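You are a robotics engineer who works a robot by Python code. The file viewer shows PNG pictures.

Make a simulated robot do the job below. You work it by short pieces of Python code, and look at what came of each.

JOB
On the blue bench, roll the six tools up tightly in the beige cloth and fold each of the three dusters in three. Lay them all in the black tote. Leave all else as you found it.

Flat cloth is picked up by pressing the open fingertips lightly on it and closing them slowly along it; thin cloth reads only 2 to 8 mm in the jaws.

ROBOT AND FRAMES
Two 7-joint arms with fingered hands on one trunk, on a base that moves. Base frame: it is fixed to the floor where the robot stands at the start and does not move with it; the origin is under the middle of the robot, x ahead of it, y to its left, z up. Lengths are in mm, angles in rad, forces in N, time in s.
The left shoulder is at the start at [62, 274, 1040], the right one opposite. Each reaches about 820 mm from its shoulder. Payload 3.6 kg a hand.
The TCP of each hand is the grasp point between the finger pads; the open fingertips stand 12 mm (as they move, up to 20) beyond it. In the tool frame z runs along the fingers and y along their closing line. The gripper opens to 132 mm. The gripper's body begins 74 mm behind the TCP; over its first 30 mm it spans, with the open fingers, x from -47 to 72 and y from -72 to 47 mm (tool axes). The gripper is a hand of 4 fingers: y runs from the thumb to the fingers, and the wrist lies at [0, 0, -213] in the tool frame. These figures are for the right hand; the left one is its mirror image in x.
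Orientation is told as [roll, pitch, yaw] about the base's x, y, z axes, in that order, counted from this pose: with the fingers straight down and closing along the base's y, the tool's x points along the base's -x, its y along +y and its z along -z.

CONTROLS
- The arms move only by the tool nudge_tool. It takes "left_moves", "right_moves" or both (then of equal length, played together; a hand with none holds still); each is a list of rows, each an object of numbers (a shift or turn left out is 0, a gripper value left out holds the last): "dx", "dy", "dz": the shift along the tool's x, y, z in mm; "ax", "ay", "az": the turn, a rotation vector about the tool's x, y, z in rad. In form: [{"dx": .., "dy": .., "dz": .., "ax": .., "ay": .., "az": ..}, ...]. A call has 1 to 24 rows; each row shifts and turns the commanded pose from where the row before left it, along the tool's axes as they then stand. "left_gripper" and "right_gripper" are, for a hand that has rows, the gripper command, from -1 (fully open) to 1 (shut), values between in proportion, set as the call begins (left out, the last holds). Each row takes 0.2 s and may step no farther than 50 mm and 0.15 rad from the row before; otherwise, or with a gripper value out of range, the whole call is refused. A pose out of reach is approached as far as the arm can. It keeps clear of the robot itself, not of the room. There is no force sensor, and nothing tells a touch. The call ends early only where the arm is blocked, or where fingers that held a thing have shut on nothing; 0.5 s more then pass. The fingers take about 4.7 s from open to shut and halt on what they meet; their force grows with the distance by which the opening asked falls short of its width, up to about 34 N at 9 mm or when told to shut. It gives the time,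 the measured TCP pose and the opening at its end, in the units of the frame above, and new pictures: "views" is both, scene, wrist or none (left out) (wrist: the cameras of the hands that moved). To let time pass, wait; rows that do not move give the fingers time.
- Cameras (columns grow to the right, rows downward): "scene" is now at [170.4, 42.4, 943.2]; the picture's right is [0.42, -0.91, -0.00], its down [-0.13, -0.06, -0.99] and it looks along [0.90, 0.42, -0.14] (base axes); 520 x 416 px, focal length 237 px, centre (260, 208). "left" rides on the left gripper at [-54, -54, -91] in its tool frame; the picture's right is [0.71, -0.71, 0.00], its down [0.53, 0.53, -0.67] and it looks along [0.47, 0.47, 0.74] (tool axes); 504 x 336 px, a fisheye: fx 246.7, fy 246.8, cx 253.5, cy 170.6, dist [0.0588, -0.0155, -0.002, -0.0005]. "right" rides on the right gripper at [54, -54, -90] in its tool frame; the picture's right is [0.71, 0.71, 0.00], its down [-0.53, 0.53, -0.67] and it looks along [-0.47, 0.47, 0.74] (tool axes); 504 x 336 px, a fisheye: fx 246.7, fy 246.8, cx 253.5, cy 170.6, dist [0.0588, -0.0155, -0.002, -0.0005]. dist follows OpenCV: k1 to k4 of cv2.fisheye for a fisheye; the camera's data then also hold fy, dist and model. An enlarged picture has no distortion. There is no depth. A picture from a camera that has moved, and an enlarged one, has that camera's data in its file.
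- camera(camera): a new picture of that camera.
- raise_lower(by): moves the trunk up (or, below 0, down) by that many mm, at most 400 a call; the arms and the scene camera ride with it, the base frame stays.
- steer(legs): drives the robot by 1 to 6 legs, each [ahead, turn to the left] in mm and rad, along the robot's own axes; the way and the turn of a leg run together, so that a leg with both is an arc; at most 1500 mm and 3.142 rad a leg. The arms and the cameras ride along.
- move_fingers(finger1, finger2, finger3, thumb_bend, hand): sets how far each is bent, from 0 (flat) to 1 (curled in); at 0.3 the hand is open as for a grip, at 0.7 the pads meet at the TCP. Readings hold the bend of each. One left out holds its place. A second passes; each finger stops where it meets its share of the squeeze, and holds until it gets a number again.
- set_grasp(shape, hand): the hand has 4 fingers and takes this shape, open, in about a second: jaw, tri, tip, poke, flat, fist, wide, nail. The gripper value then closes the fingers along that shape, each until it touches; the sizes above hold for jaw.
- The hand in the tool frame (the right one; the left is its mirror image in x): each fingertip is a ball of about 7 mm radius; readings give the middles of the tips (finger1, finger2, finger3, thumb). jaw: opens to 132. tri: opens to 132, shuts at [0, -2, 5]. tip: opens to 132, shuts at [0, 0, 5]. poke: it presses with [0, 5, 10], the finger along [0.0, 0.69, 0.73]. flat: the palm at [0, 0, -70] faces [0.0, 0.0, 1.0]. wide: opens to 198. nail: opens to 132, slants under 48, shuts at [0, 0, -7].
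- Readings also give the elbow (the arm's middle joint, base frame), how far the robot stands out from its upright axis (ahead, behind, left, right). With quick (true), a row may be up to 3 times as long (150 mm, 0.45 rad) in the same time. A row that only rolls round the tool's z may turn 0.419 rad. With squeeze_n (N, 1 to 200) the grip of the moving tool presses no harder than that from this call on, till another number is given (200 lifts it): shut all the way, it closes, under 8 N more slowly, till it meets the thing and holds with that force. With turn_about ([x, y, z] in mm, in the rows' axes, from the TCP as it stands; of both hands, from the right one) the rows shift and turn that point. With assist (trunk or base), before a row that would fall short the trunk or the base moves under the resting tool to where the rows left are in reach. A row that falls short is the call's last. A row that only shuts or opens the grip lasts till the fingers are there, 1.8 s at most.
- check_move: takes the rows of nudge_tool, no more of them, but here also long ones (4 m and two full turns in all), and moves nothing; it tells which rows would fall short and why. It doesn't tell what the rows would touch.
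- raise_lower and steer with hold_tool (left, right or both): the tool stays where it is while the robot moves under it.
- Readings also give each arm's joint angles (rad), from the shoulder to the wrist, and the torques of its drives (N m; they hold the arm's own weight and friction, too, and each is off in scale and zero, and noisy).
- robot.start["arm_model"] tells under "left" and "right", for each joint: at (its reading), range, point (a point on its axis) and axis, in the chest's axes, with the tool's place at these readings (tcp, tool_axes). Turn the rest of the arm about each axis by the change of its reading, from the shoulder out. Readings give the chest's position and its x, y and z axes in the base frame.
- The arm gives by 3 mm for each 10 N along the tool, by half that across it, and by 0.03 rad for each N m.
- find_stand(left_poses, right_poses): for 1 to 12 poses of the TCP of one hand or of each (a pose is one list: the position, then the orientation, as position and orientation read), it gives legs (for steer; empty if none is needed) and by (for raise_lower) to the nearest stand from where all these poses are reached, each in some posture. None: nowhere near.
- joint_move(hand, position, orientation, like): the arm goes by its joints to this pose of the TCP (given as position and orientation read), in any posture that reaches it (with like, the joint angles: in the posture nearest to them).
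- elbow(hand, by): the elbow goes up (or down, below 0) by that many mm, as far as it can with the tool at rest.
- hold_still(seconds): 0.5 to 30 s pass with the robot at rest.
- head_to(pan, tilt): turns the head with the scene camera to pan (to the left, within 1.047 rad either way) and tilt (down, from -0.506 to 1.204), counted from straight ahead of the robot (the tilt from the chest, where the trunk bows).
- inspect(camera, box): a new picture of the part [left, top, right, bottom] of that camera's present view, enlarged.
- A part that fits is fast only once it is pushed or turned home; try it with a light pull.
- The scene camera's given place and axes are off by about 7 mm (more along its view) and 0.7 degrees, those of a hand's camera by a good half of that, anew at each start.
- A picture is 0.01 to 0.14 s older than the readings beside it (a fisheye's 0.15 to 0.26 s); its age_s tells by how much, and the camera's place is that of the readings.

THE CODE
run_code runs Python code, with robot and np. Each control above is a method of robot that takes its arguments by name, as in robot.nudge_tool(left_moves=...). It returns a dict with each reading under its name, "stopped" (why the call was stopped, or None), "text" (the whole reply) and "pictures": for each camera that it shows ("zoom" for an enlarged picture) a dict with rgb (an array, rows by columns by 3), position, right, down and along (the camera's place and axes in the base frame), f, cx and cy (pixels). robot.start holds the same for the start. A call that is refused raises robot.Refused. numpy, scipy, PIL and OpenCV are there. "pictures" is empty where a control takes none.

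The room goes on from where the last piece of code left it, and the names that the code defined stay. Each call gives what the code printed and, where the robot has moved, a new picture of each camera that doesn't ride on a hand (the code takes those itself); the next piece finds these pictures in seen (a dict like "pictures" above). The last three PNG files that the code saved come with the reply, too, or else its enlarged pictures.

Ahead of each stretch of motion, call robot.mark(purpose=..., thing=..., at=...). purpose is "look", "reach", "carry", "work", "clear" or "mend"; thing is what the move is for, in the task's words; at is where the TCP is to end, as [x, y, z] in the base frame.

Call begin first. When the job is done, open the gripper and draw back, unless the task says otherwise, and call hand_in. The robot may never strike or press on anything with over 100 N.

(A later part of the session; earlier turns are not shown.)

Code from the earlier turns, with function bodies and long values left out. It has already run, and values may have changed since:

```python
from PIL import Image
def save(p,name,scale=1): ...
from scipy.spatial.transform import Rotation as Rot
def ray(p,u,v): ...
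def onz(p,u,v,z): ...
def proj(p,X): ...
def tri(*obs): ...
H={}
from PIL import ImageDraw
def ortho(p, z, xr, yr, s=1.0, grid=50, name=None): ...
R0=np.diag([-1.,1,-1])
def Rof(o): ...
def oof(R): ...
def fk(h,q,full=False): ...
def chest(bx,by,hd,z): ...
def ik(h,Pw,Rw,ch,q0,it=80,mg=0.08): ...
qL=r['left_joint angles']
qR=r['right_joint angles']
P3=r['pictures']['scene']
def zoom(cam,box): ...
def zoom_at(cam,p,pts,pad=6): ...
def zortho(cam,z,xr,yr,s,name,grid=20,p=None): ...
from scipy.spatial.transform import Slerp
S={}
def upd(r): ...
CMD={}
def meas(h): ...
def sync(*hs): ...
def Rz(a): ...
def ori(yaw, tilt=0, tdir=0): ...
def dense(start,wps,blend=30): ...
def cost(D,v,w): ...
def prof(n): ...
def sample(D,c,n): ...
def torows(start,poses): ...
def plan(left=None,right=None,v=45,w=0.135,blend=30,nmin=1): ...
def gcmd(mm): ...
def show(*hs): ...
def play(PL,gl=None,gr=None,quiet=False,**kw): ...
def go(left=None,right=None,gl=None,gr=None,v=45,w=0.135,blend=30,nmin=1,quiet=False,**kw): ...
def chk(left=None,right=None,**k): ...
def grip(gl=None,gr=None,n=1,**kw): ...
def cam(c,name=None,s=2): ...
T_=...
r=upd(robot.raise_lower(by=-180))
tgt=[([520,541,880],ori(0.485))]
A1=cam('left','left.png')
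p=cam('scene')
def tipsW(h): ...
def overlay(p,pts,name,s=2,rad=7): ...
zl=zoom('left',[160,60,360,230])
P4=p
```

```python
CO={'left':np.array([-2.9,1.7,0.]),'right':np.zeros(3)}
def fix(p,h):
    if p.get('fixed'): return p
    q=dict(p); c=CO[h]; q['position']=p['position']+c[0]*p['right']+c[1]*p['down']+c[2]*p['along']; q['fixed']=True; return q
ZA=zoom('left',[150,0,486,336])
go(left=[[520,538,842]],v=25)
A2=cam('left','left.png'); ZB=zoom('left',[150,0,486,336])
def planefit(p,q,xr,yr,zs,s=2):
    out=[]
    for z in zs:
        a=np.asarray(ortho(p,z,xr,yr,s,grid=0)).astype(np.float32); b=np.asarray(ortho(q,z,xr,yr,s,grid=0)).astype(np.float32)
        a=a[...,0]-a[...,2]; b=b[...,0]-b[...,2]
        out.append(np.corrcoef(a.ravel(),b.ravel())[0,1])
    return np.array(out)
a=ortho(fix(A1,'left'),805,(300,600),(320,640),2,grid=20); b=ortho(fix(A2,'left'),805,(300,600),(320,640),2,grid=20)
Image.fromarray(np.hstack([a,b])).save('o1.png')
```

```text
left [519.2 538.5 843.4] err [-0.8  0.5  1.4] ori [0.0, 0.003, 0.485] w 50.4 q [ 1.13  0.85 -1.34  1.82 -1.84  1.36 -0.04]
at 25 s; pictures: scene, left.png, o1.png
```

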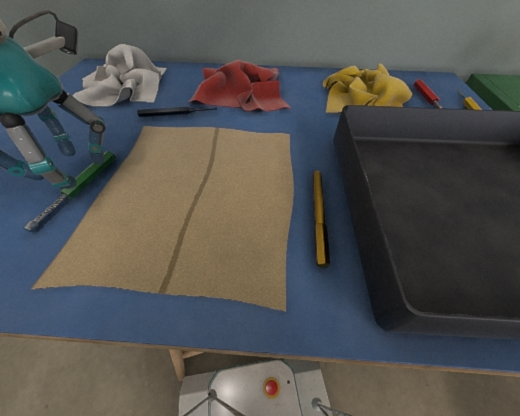

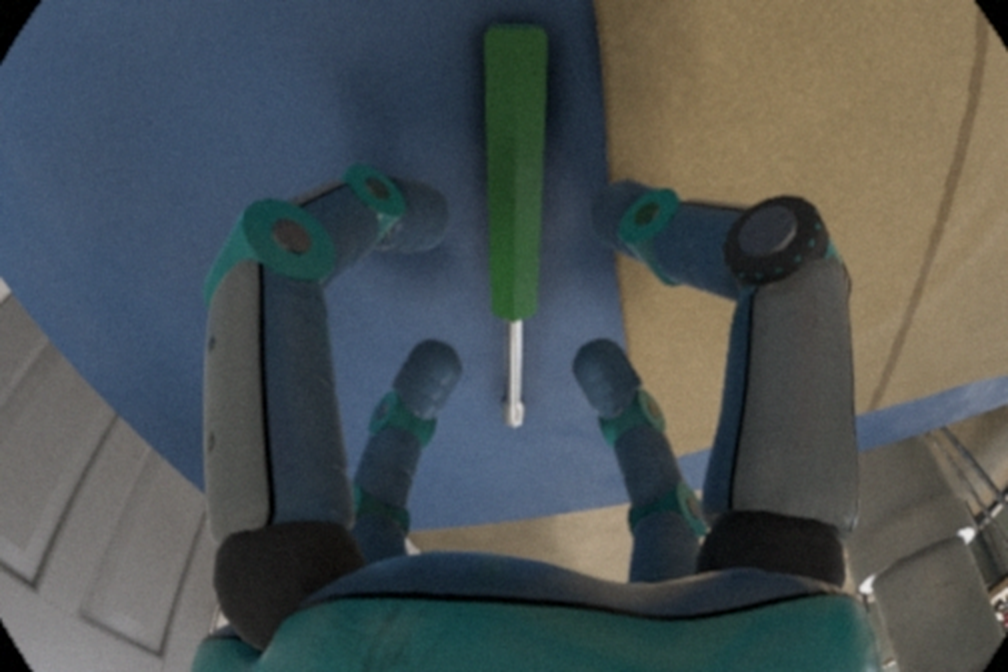

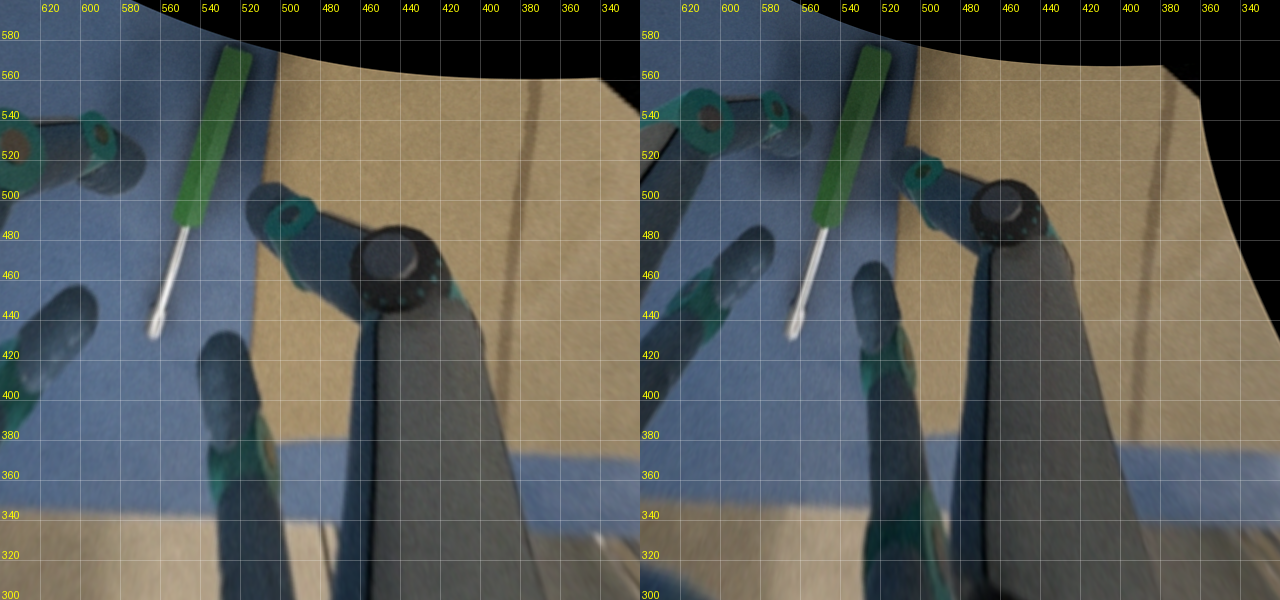

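```python
go(left=[[520.5,537,808]],v=10,gl=42)
print(S['left_fingertips'],S['left_joint torques'])
A3=cam('left','left.png')
p=cam('scene'); save(zoom_at('scene',p,[[520,541,780],[520,601,860],[520,481,860],[470,581,790]]),'z.png',2)
```

```text
left [519.7 537.1 814.5] err [-0.8  0.1  6.5] ori [0.0, 0.001, 0.485] w 43.0 q [ 1.09  0.81 -1.36  1.76 -1.89  1.32 -0.06]
[[-27.5, 0.2, 5.9], [0.4, 27.0, 4.6], [26.4, 0.3, 5.4], [0.3, -26.7, 5.7]] [8.56, 4.22, 2.3, 0.52, -0.57, -0.85, -0.14]
at 26 s; pictures: scene, left.png, z.png
```

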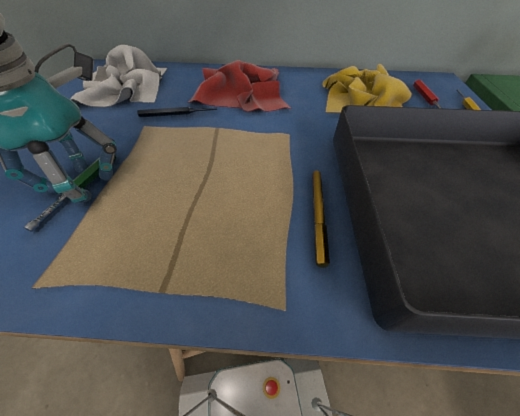

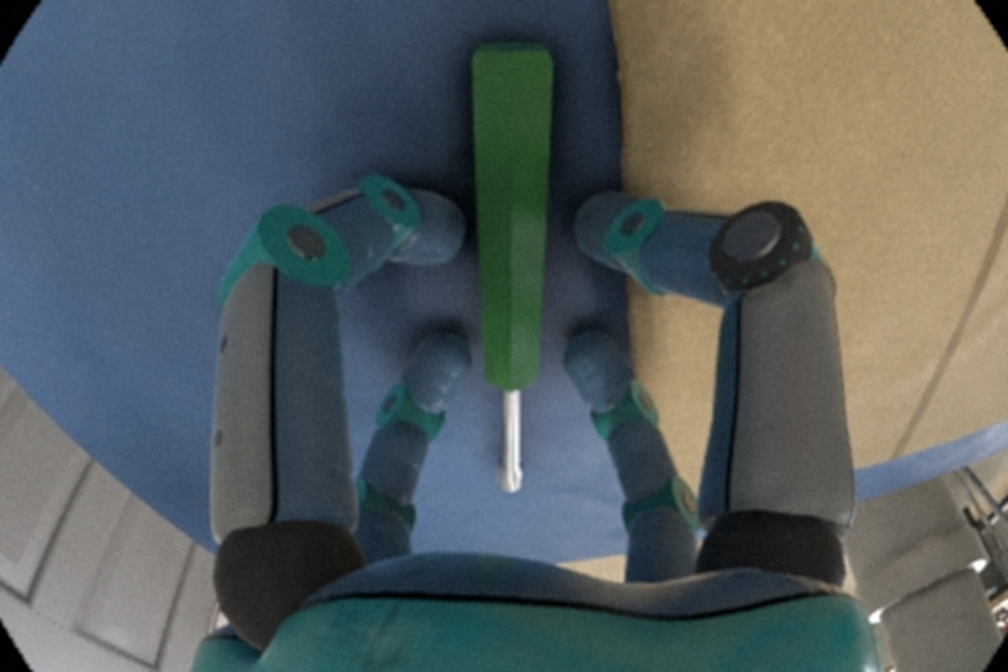

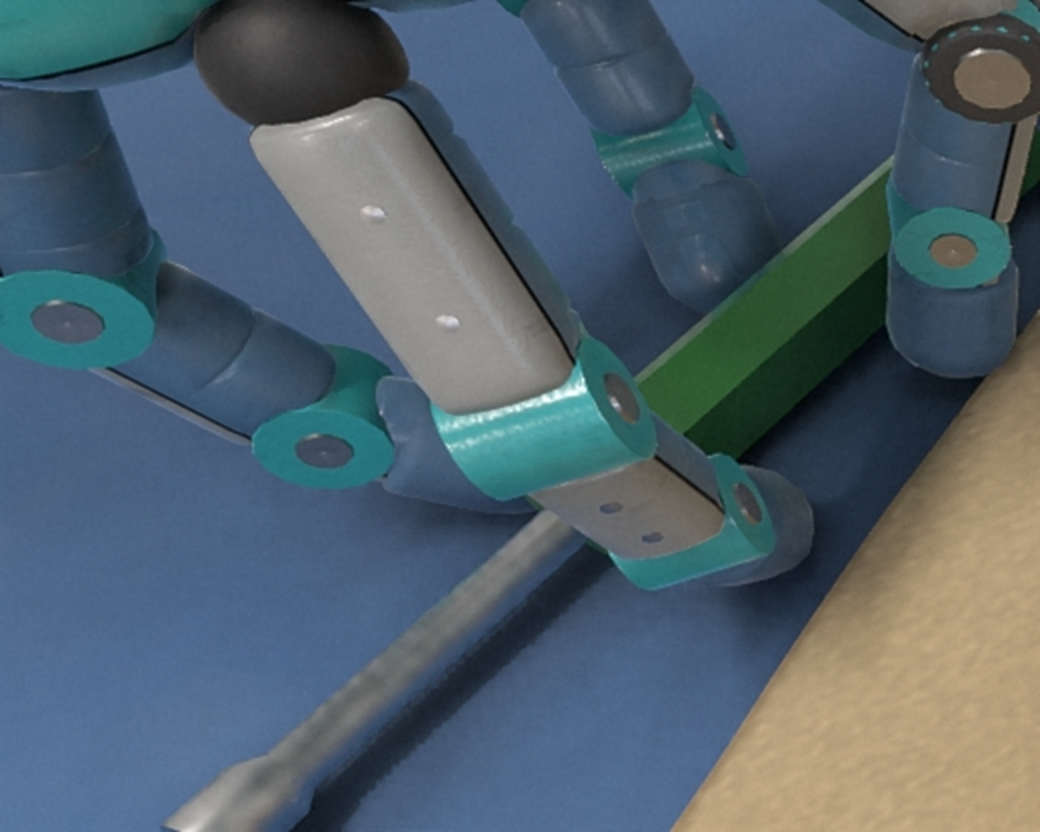

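```python
go(left=[[520.8,538.3,813]],gl=0,squeeze_n=15,nmin=3)
print(S['left_fingertips'])
grip(gl=0)
print(S['left_fingertips'])
robot.mark(purpose="carry", thing="green tool", at=[555,380,830])
go(left=[[520.8,538.3,850]],v=15)
print(S['left_fingertips'],S['left_joint torques'])
A4=cam('left','left.png')
p=cam('scene'); save(zoom_at('scene',p,[[520,541,780],[520,601,890],[520,481,890],[440,581,810]]),'z.png',2)
```

```text
left [519.7 538.1 816. ] err [-1.1 -0.2  3. ] ori [0.0, 0.003, 0.485] w 19.4 q [ 1.09  0.82 -1.36  1.76 -1.88  1.32 -0.06]
[[-21.1, 0.3, 6.0], [0.8, 19.1, 6.2], [17.4, 0.4, 5.9], [0.4, -17.9, 6.7]]
left [519.8 538.4 815.1] err [-1.   0.1  2.1] ori [0.0, 0.003, 0.485] w 21.6 q [ 1.09  0.82 -1.36  1.76 -1.89  1.32 -0.06]
[[-17.6, -0.2, 5.1], [0.0, 18.4, 5.0], [16.0, 0.7, 4.1], [0.4, -15.9, 4.7]]
left [519.9 539.1 851.6] err [-0.9  0.8  1.6] ori [0.0, 0.003, 0.485] w 21.2 q [ 1.14  0.86 -1.32  1.83 -1.83  1.38 -0.04]
[[-15.4, -0.2, 3.9], [-0.3, 15.9, 4.5], [13.5, 0.0, 4.3], [-0.4, -13.3, 3.9]] [11.97, 5.92, 5.2, 1.5, -0.05, -0.07, -0.16]
at 29 s; pictures: scene, left.png, z.png
```

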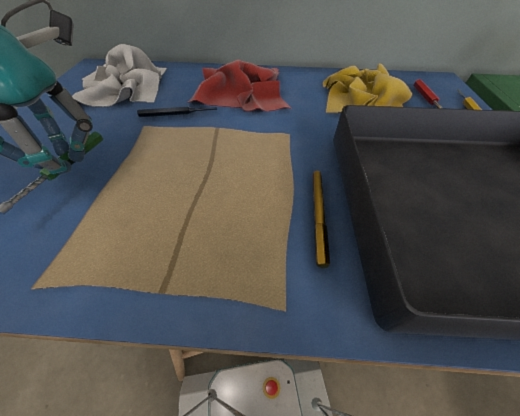

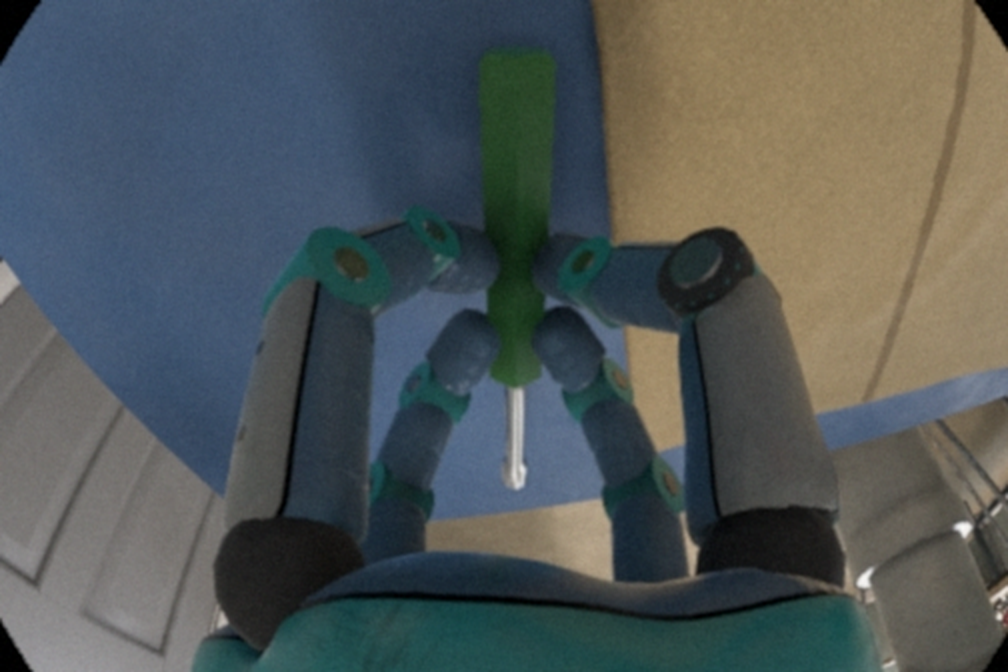

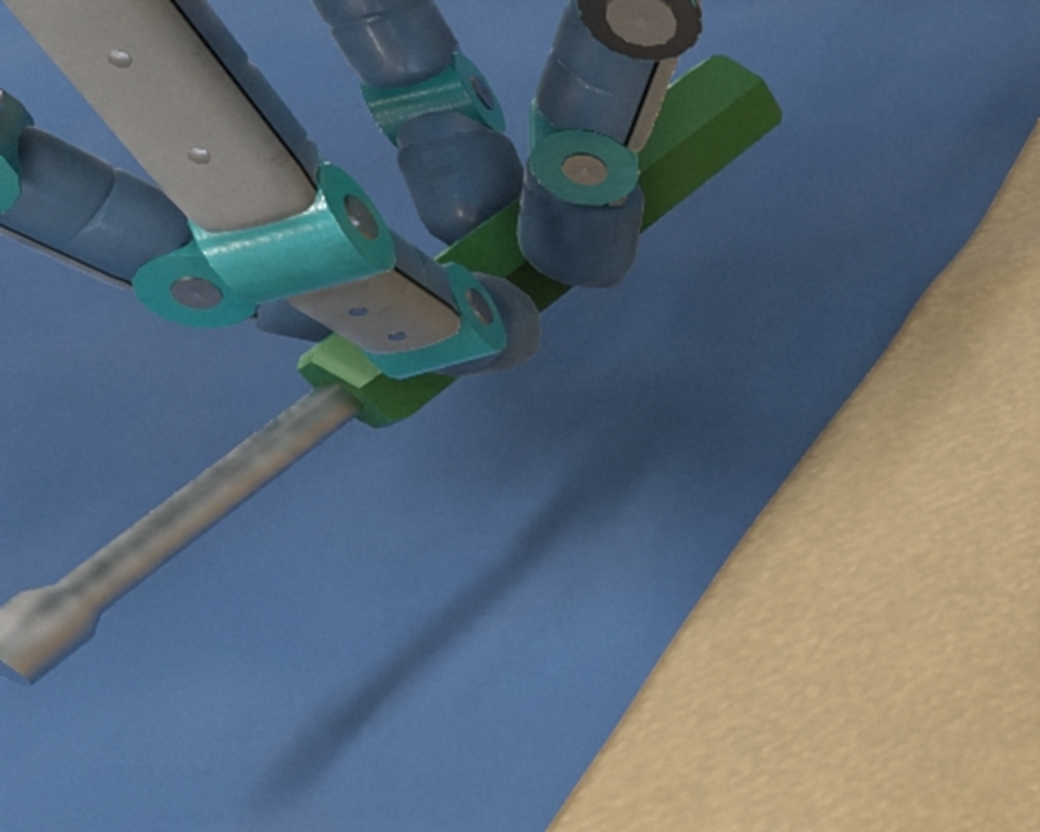

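```python
robot.mark(purpose="carry", thing="green tool", at=[555,384,817])
L=[([530,500,865],ori(0.2)),([555,384,858],ori(-0.873)),[555,384,835]]
Rr=[([455,130,950],ori(-0.87))]
chk(left=L,right=Rr)
go(left=L,right=Rr,gr=42,v=40)
print(S['left_fingertips'],S['right_fingertips'])
cam('left','left.png'); cam('right','right.png')
zr=zoom('right',[160,60,360,230]); overlay(zr,tipsW('right'),'z.png')
```

```text
12 every row is in reach
left fingertips at the last pose, as now bent (base frame): [[565.0, 372.0, 832.0], [567.0, 395.0, 832.0], [545.0, 395.0, 832.0], [544.0, 376.0, 832.0]]
right fingertips at the last pose, as now bent (base frame): [[408.0, 184.0, 946.0], [509.0, 176.0, 946.0], [501.0, 74.0, 946.0], [398.0, 82.0, 946.0]]
left [554.4 384.2 835.8] err [-0.6  0.2  0.8] ori [-0.002, 0.0, -0.867] w 21.2 q [ 1.31  0.4  -1.44  1.47 -1.79  1.34 -1.25]
right [454.5 129.8 951. ] err [-0.5 -0.2  1. ] ori [-0.002, 0.0, -0.869] w 41.0 q [ 1.2   1.06 -1.2   2.42  1.45 -1.55  1.05]
[[-15.4, -0.2, 3.9], [-0.3, 15.9, 4.5], [13.5, 0.0, 4.3], [-0.4, -13.3, 3.9]] [[28.3, -0.4, 5.2], [-0.1, 28.1, 5.9], [-27.8, 0.0, 5.2], [0.2, -28.1, 4.6]]
at 33 s; pictures: scene, left.png, right.png, z.png
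```

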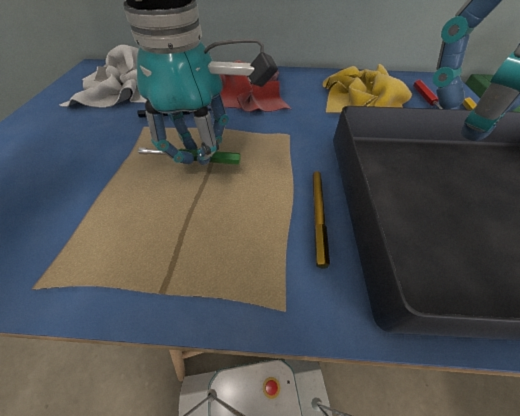

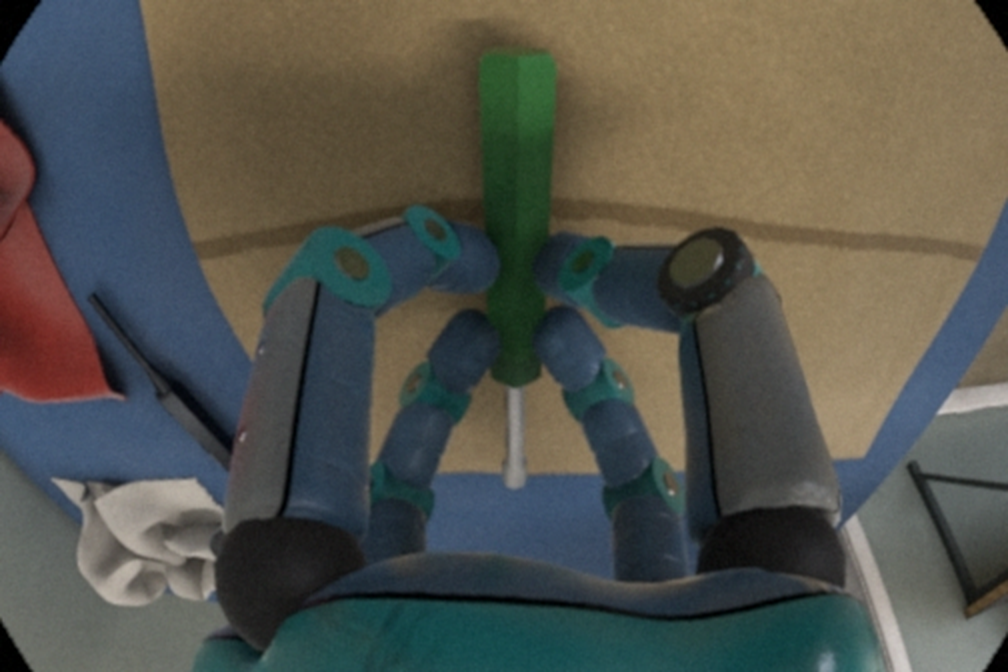

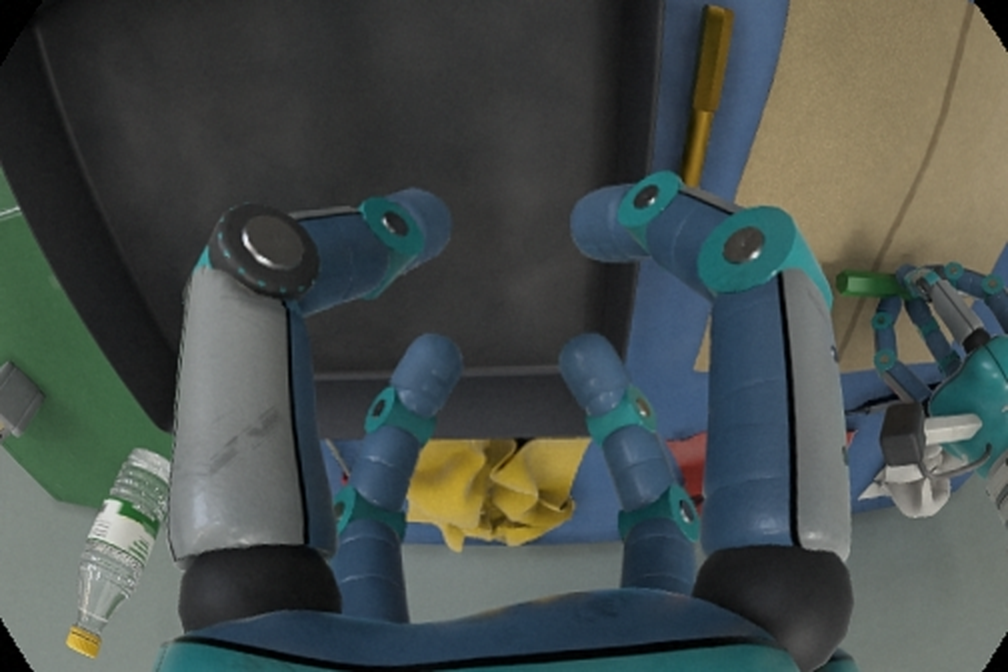

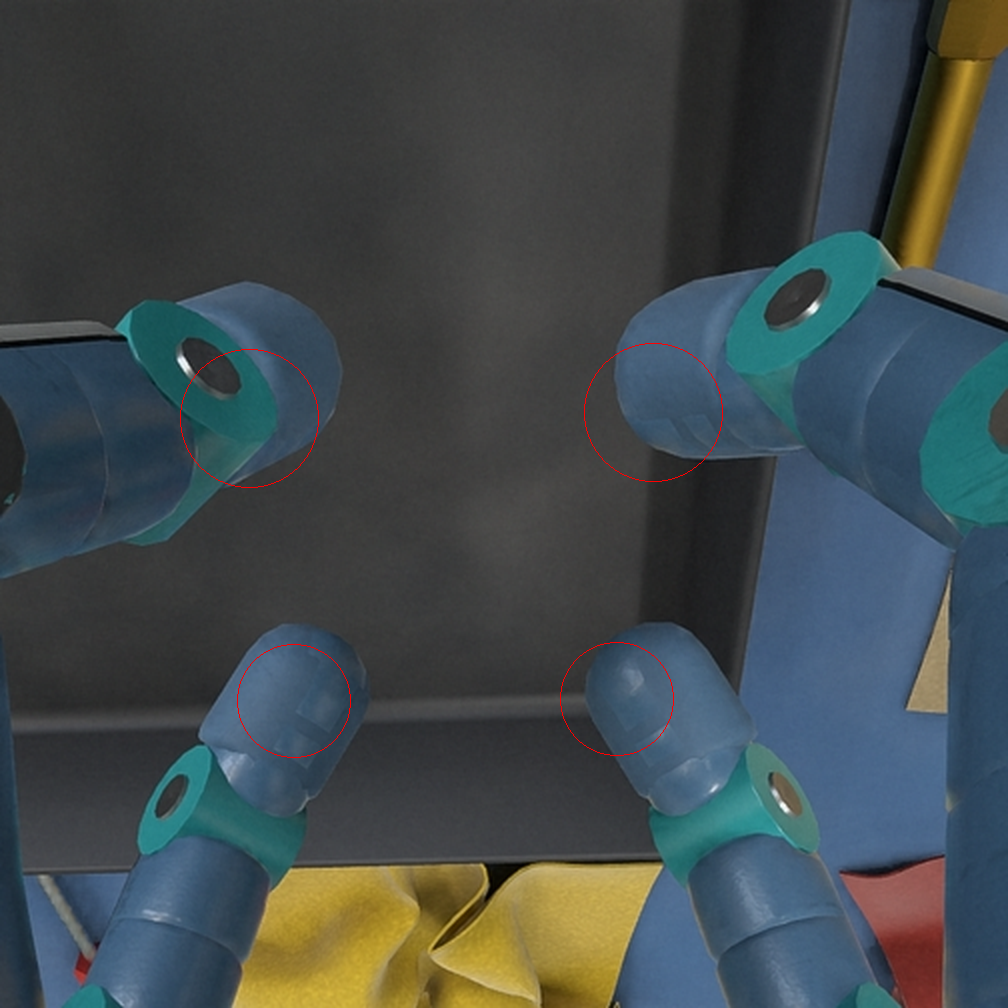

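```python
CO['right']=np.array([-2.7,2.6,0.])
go(left=[[555,384,817]],v=12)
robot.mark(purpose="clear", thing="green tool", at=[555,384,850])
grip(gl=38)
B1=cam('left','left0.png')
robot.mark(purpose="reach", thing="black tool", at=[696,470,840])
L=[[555,384,865],([696,470,865],ori(-0.655)),[696,470,842]]
chk(left=L)
go(left=L,gl=40,v=40)
p=cam('left','left.png'); ortho(fix(p,'left'),808,(640,760),(360,560),4,grid=20,name='o1.png')
```

```text
left [554.4 383.8 818.4] err [-0.6 -0.2  1.4] ori [-0.002, 0.0, -0.867] w 21.0 q [ 1.28  0.38 -1.46  1.44 -1.81  1.32 -1.26]
left [554.3 384.  818.3] err [-0.7  0.   1.3] ori [-0.002, 0.0, -0.865] w 37.2 q [ 1.28  0.38 -1.46  1.44 -1.81  1.32 -1.26]
7 every row is in reach
left fingertips at the last pose, as now bent (base frame): [[716.0, 455.0, 838.0], [711.0, 491.0, 838.0], [675.0, 487.0, 838.0], [680.0, 450.0, 837.0]]
left [695.6 471.  843.1] err [-0.4  1.   1.1] ori [0.002, 0.002, -0.656] w 38.8 q [ 1.37  0.22 -1.36  0.6  -1.64  1.33 -1.74]
at 37 s; pictures: scene, left0.png, left.png, o1.png
```

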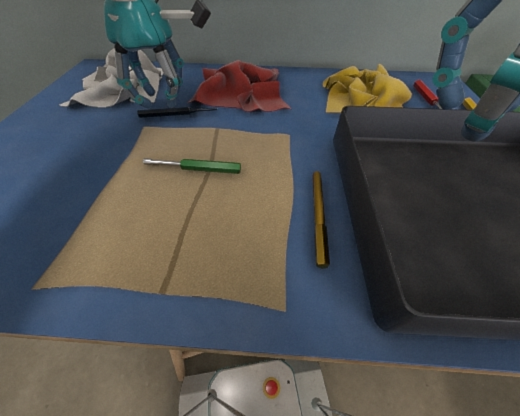

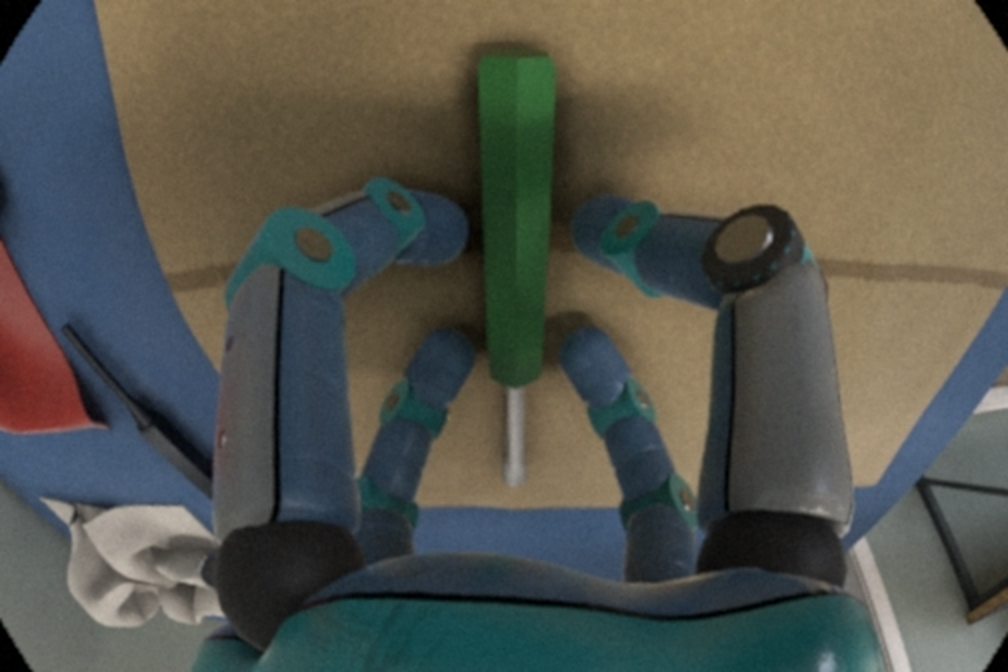

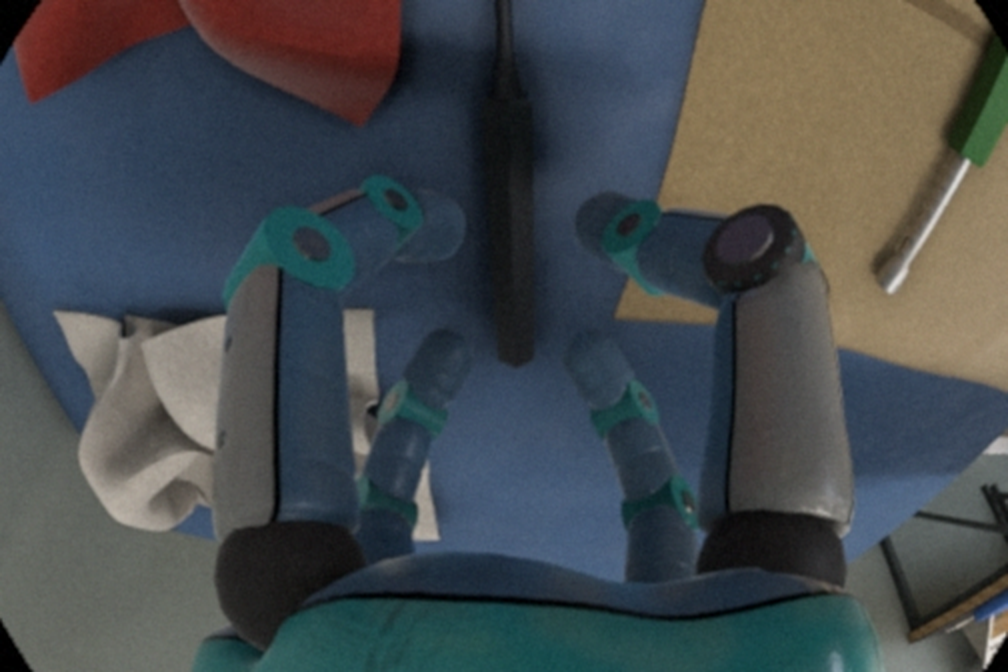

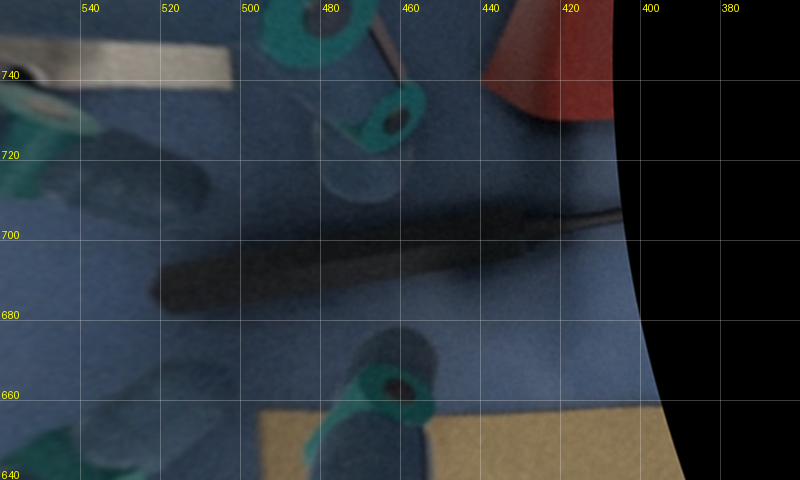

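```python
go(left=[([697,469.5,813],ori(-0.615))],v=14)
grip(gl=0,n=4,squeeze_n=18)
print(S['left_fingertips'])
robot.mark(purpose="carry", thing="black tool", at=[525,386,826])
go(left=[[697,469.5,840]],v=14)
print(S['left_fingertips'])
p=cam('left','left.png')
p=cam('scene'); save(zoom_at('scene',p,[[690,541,790],[690,361,870]]),'z.png',2)
```

```text
left [696.4 470.2 814.7] err [-0.6  0.7  1.7] ori [-0.002, 0.002, -0.616] w 38.8 q [ 1.35  0.12 -1.36  0.4  -1.63  1.29 -1.81]
left [696.5 469.5 816. ] err [-0.5  0.   3. ] ori [0.0, 0.002, -0.616] w 18.8 q [ 1.35  0.12 -1.37  0.41 -1.64  1.29 -1.8 ]
[[-14.2, 0.3, 4.1], [-0.3, 12.8, 3.8], [14.3, -0.2, 3.7], [-0.4, -11.9, 3.7]]
left [696.8 471.1 840.7] err [-0.2  1.6  0.7] ori [0.0, 0.003, -0.616] w 17.6 q [ 1.37  0.2  -1.37  0.56 -1.63  1.33 -1.72]
[[-14.2, 0.3, 4.1], [-0.3, 12.8, 3.8], [13.6, 0.4, 3.1], [-0.2, -10.2, 3.6]]
at 42 s; pictures: scene, left.png, z.png
```

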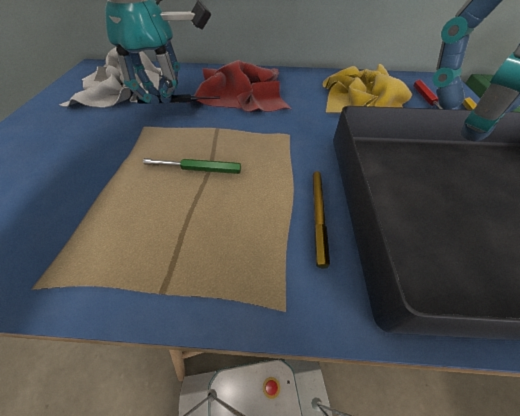

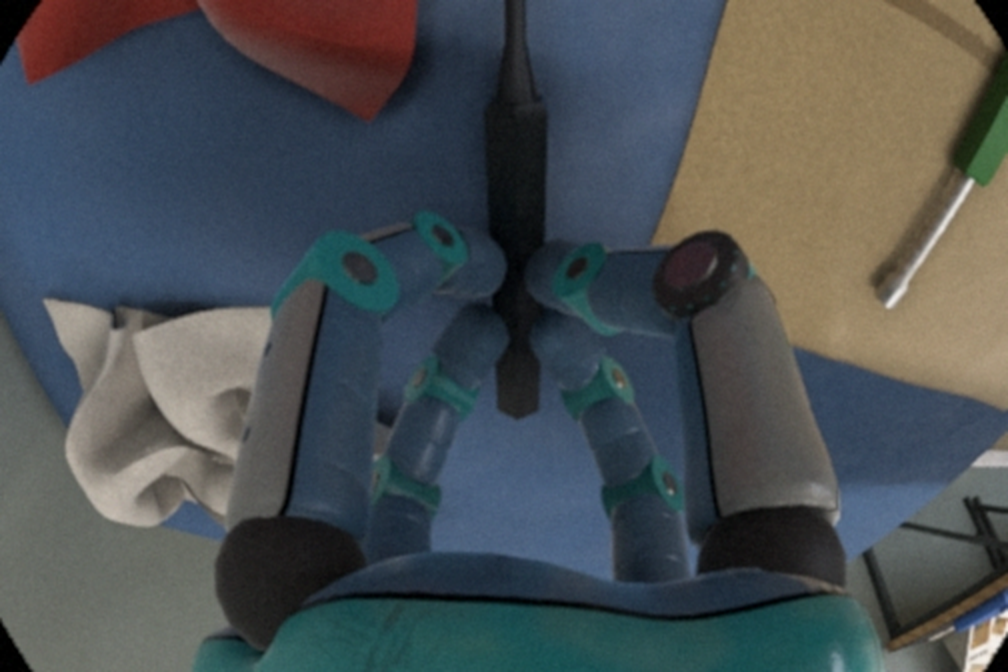

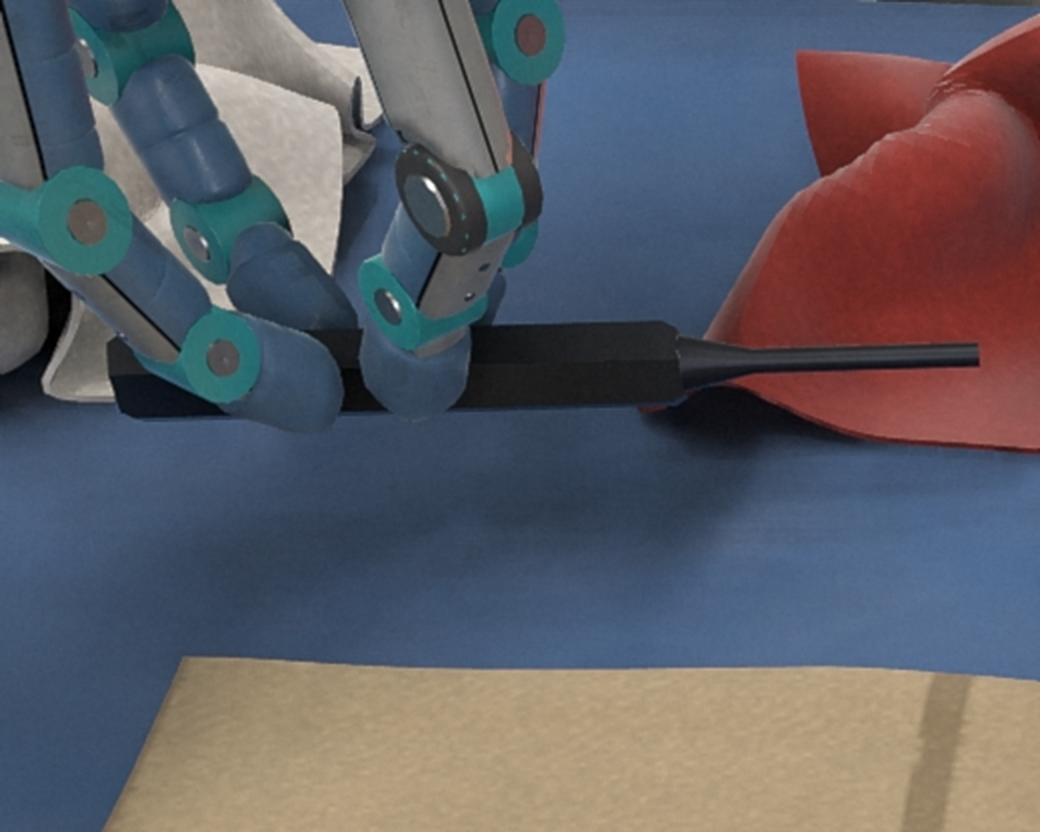

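```python
go(left=[[680,460,852],([527,386,856],ori(-0.863)),[527,386,828]],v=35,blend=20)
p=cam('left','left.png'); 
p=cam('right'); save(zoom_at('right',p,[[490,386,790],[590,386,790],[590,386,870],[490,386,870],[540,320,800]]),'z2.png',2)
p=cam('scene'); save(zoom_at('scene',p,[[500,481,790],[560,281,870]]),'z.png',2)
```

```text
left [526.  386.1 829. ] err [-1.   0.1  1. ] ori [-0.004, 0.002, -0.864] w 17.2 q [ 1.29  0.43 -1.47  1.6  -1.82  1.34 -1.15]
at 44 s; pictures: scene, left.png, z2.png, z.png
```

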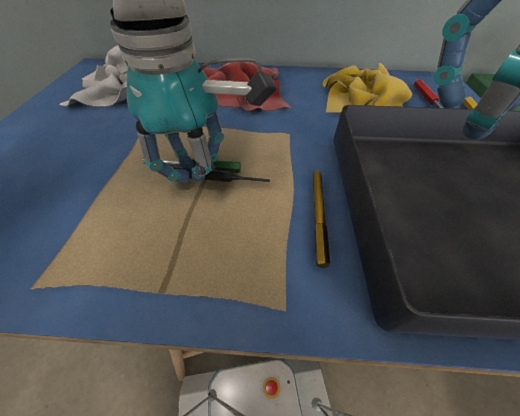

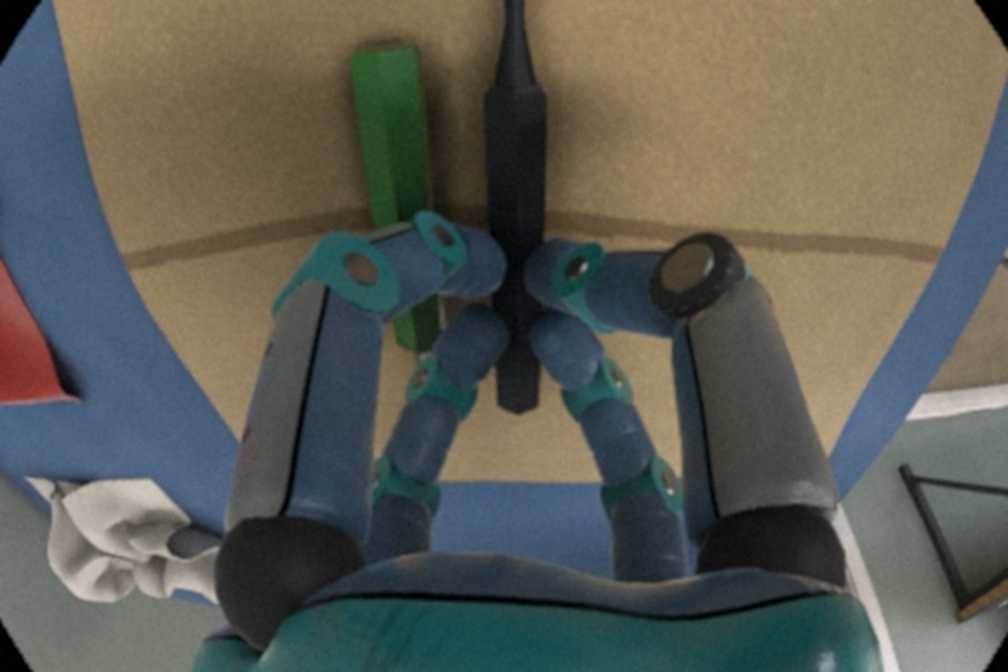

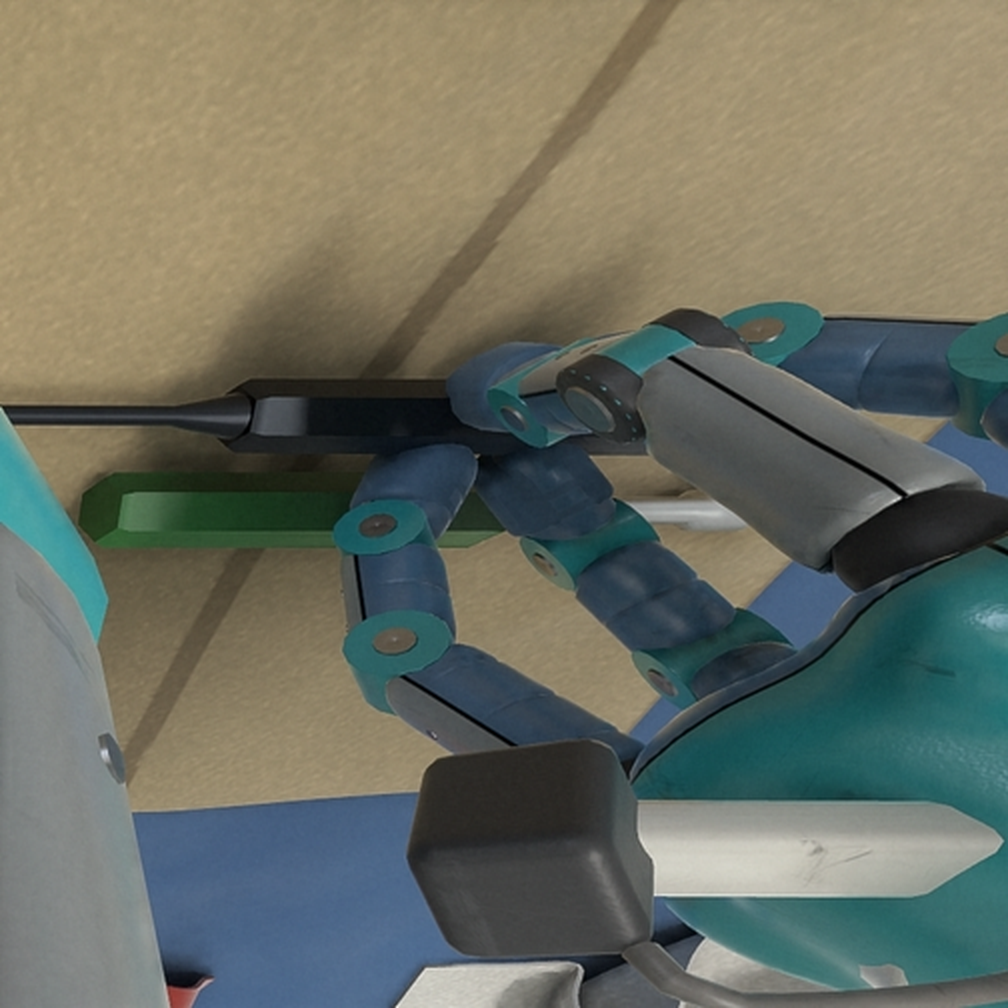

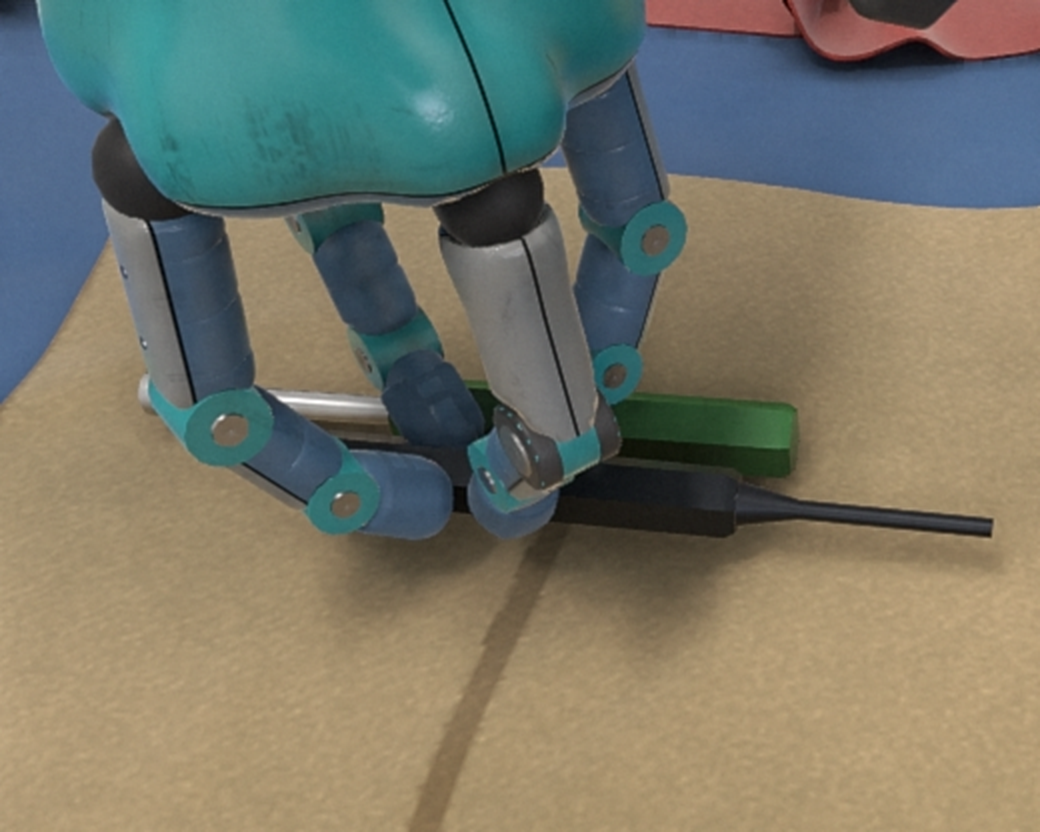

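```python
go(left=[[527.5,386,826]],v=10)
grip(gl=29)
robot.mark(purpose="reach", thing="gold tool", at=[463,224,885])
L=[[527.5,386,875],([500,570,925],ori(-0.6))]
Rr=[[455,150,945],[462,224,930],[462,224,885]]
go(left=L,right=Rr,gr=31,v=35)
p=cam('right','right.png'); pr=fix(p,'right')
a=ortho(pr,808,(380,560),(150,290),4,grid=20); b=ortho(pr,858,(380,560),(150,290),4,grid=20)
Image.fromarray(np.hstack([a,b])).save('o1.png')
print(S['right_fingertips'])
zortho('scene',810,(480,600),(260,510),4,'o2.png')
```

```text
left [526.8 386.3 827.1] err [-0.7  0.3  1.1] ori [-0.004, 0.002, -0.864] w 17.6 q [ 1.29  0.43 -1.48  1.59 -1.82  1.33 -1.16]
left [526.9 386.3 827.5] err [-0.6  0.3  1.5] ori [-0.004, 0.002, -0.864] w 28.4 q [ 1.29  0.43 -1.47  1.59 -1.82  1.33 -1.16]
left [498.8 570.3 926.3] err [-1.2  0.3  1.3] ori [-0.004, 0.002, -0.602] w 29.2 q [ 1.28  1.06 -1.34  2.   -1.65  1.4  -1.13]
right [460.8 224.2 886. ] err [-1.2  0.2  1. ] ori [0.0, -0.003, -0.867] w 31.0 q [ 1.2   0.68 -1.34  2.15  1.27 -1.53  1.14]
[[22.1, 0.4, 5.3], [-0.8, 21.8, 4.7], [-23.1, -0.3, 4.8], [0.5, -23.1, 5.1]]
at 48 s; pictures: scene, right.png, o1.png, o2.png
```

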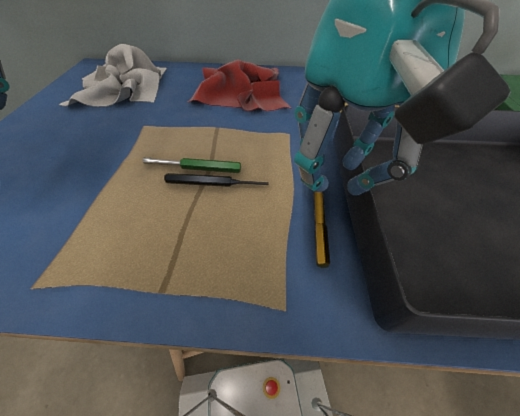

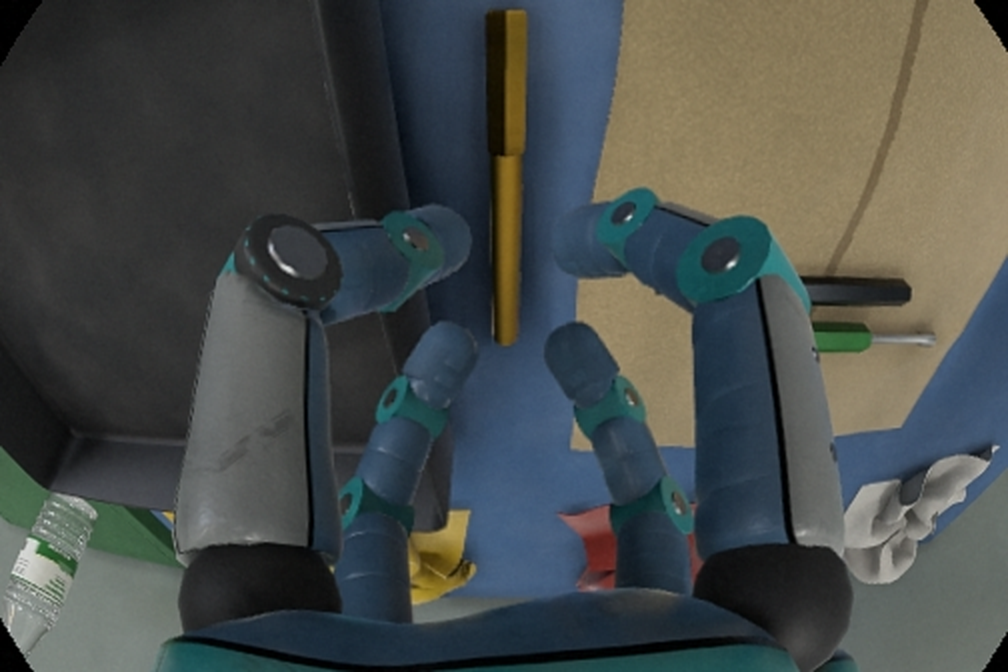

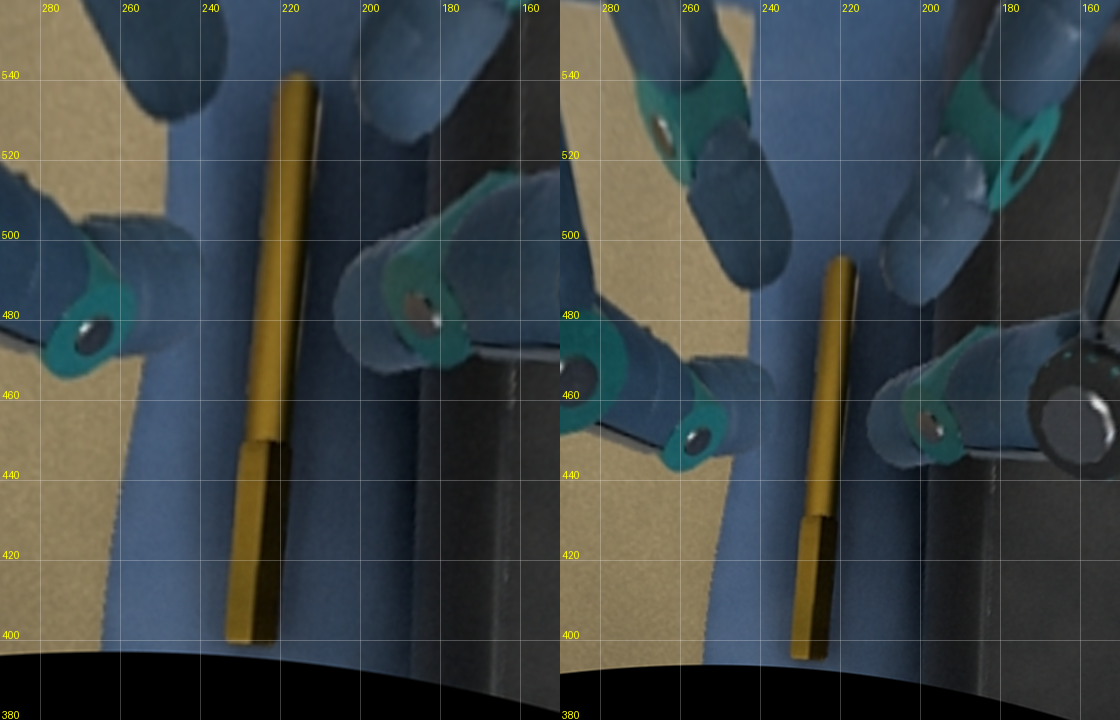

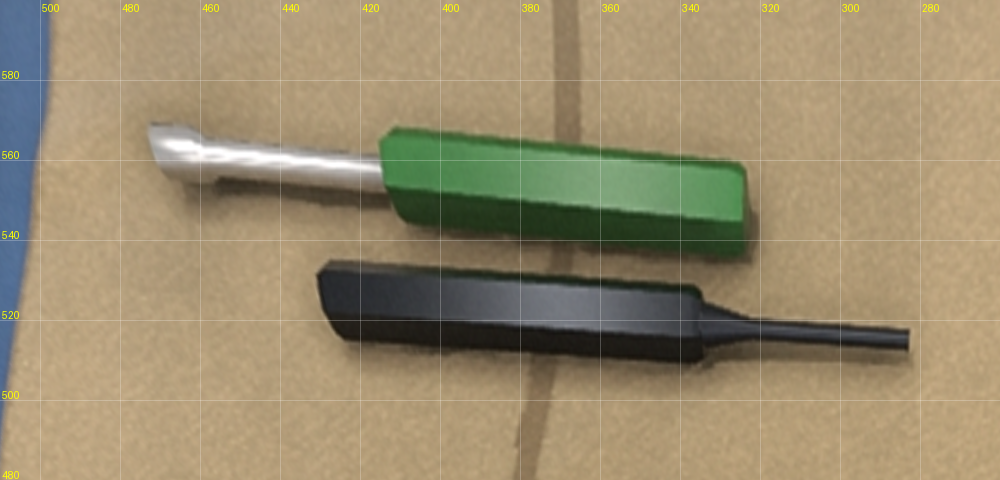

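```python
def totool(h,p,u,v,axis,val):
    P,R=meas(h); o,d=ray(p,u,v); o=R.T@(o-P); d=R.T@d
    return (o+d*(val-o[axis])/d[axis]).round(1)
for off in (8,10):
    print(off,'f1 mid',totool('right',pr,722/2,258/2,1,-off),'f1 dist',totool('right',pr,623/2,212/2,1,-off),'th mid',totool('right',pr,297/2,254/2,0,off),'th dist',totool('right',pr,416/2,240/2,0,off),
      'f2 mid',totool('right',pr,678/2,503/2,0,off),'f2 dist',totool('right',pr,631/2,397/2,0,off))
ps=cam('scene'); zs=zoom('scene',[290,80,440,200]); save(zs,'z.png',2)
print({k:v for k,v in zs.items() if k!='rgb'})
```

```text
8 f1 mid [ 48.8  -8.  -36.5] f1 dist [37.6 -8.  -8.1] th mid [  8.  -50.4 -37.3] th dist [  8.  -33.5 -14. ] f2 mid [  8.   48.5 -35.6] f2 dist [ 8.  35.6 -9. ]
10 f1 mid [ 48.9 -10.  -38.9] f1 dist [ 38.3 -10.  -11.7] th mid [ 10.  -50.5 -39.8] th dist [ 10.  -34.4 -17.5] f2 mid [ 10.   43.8 -38.2] f2 dist [ 10.   31.5 -12.8]
{'position': array([ 285.8,  293.1, 1046.5]), 'right': array([ 0.007, -1.   ,  0.   ]), 'down': array([-0.785, -0.005, -0.619]), 'along': array([ 0.619,  0.004, -0.785]), 'f': 821.1, 'cx': -104.0, 'cy': 443.7, 'age_s': 0.048}
at 48 s; pictures: z.png
```

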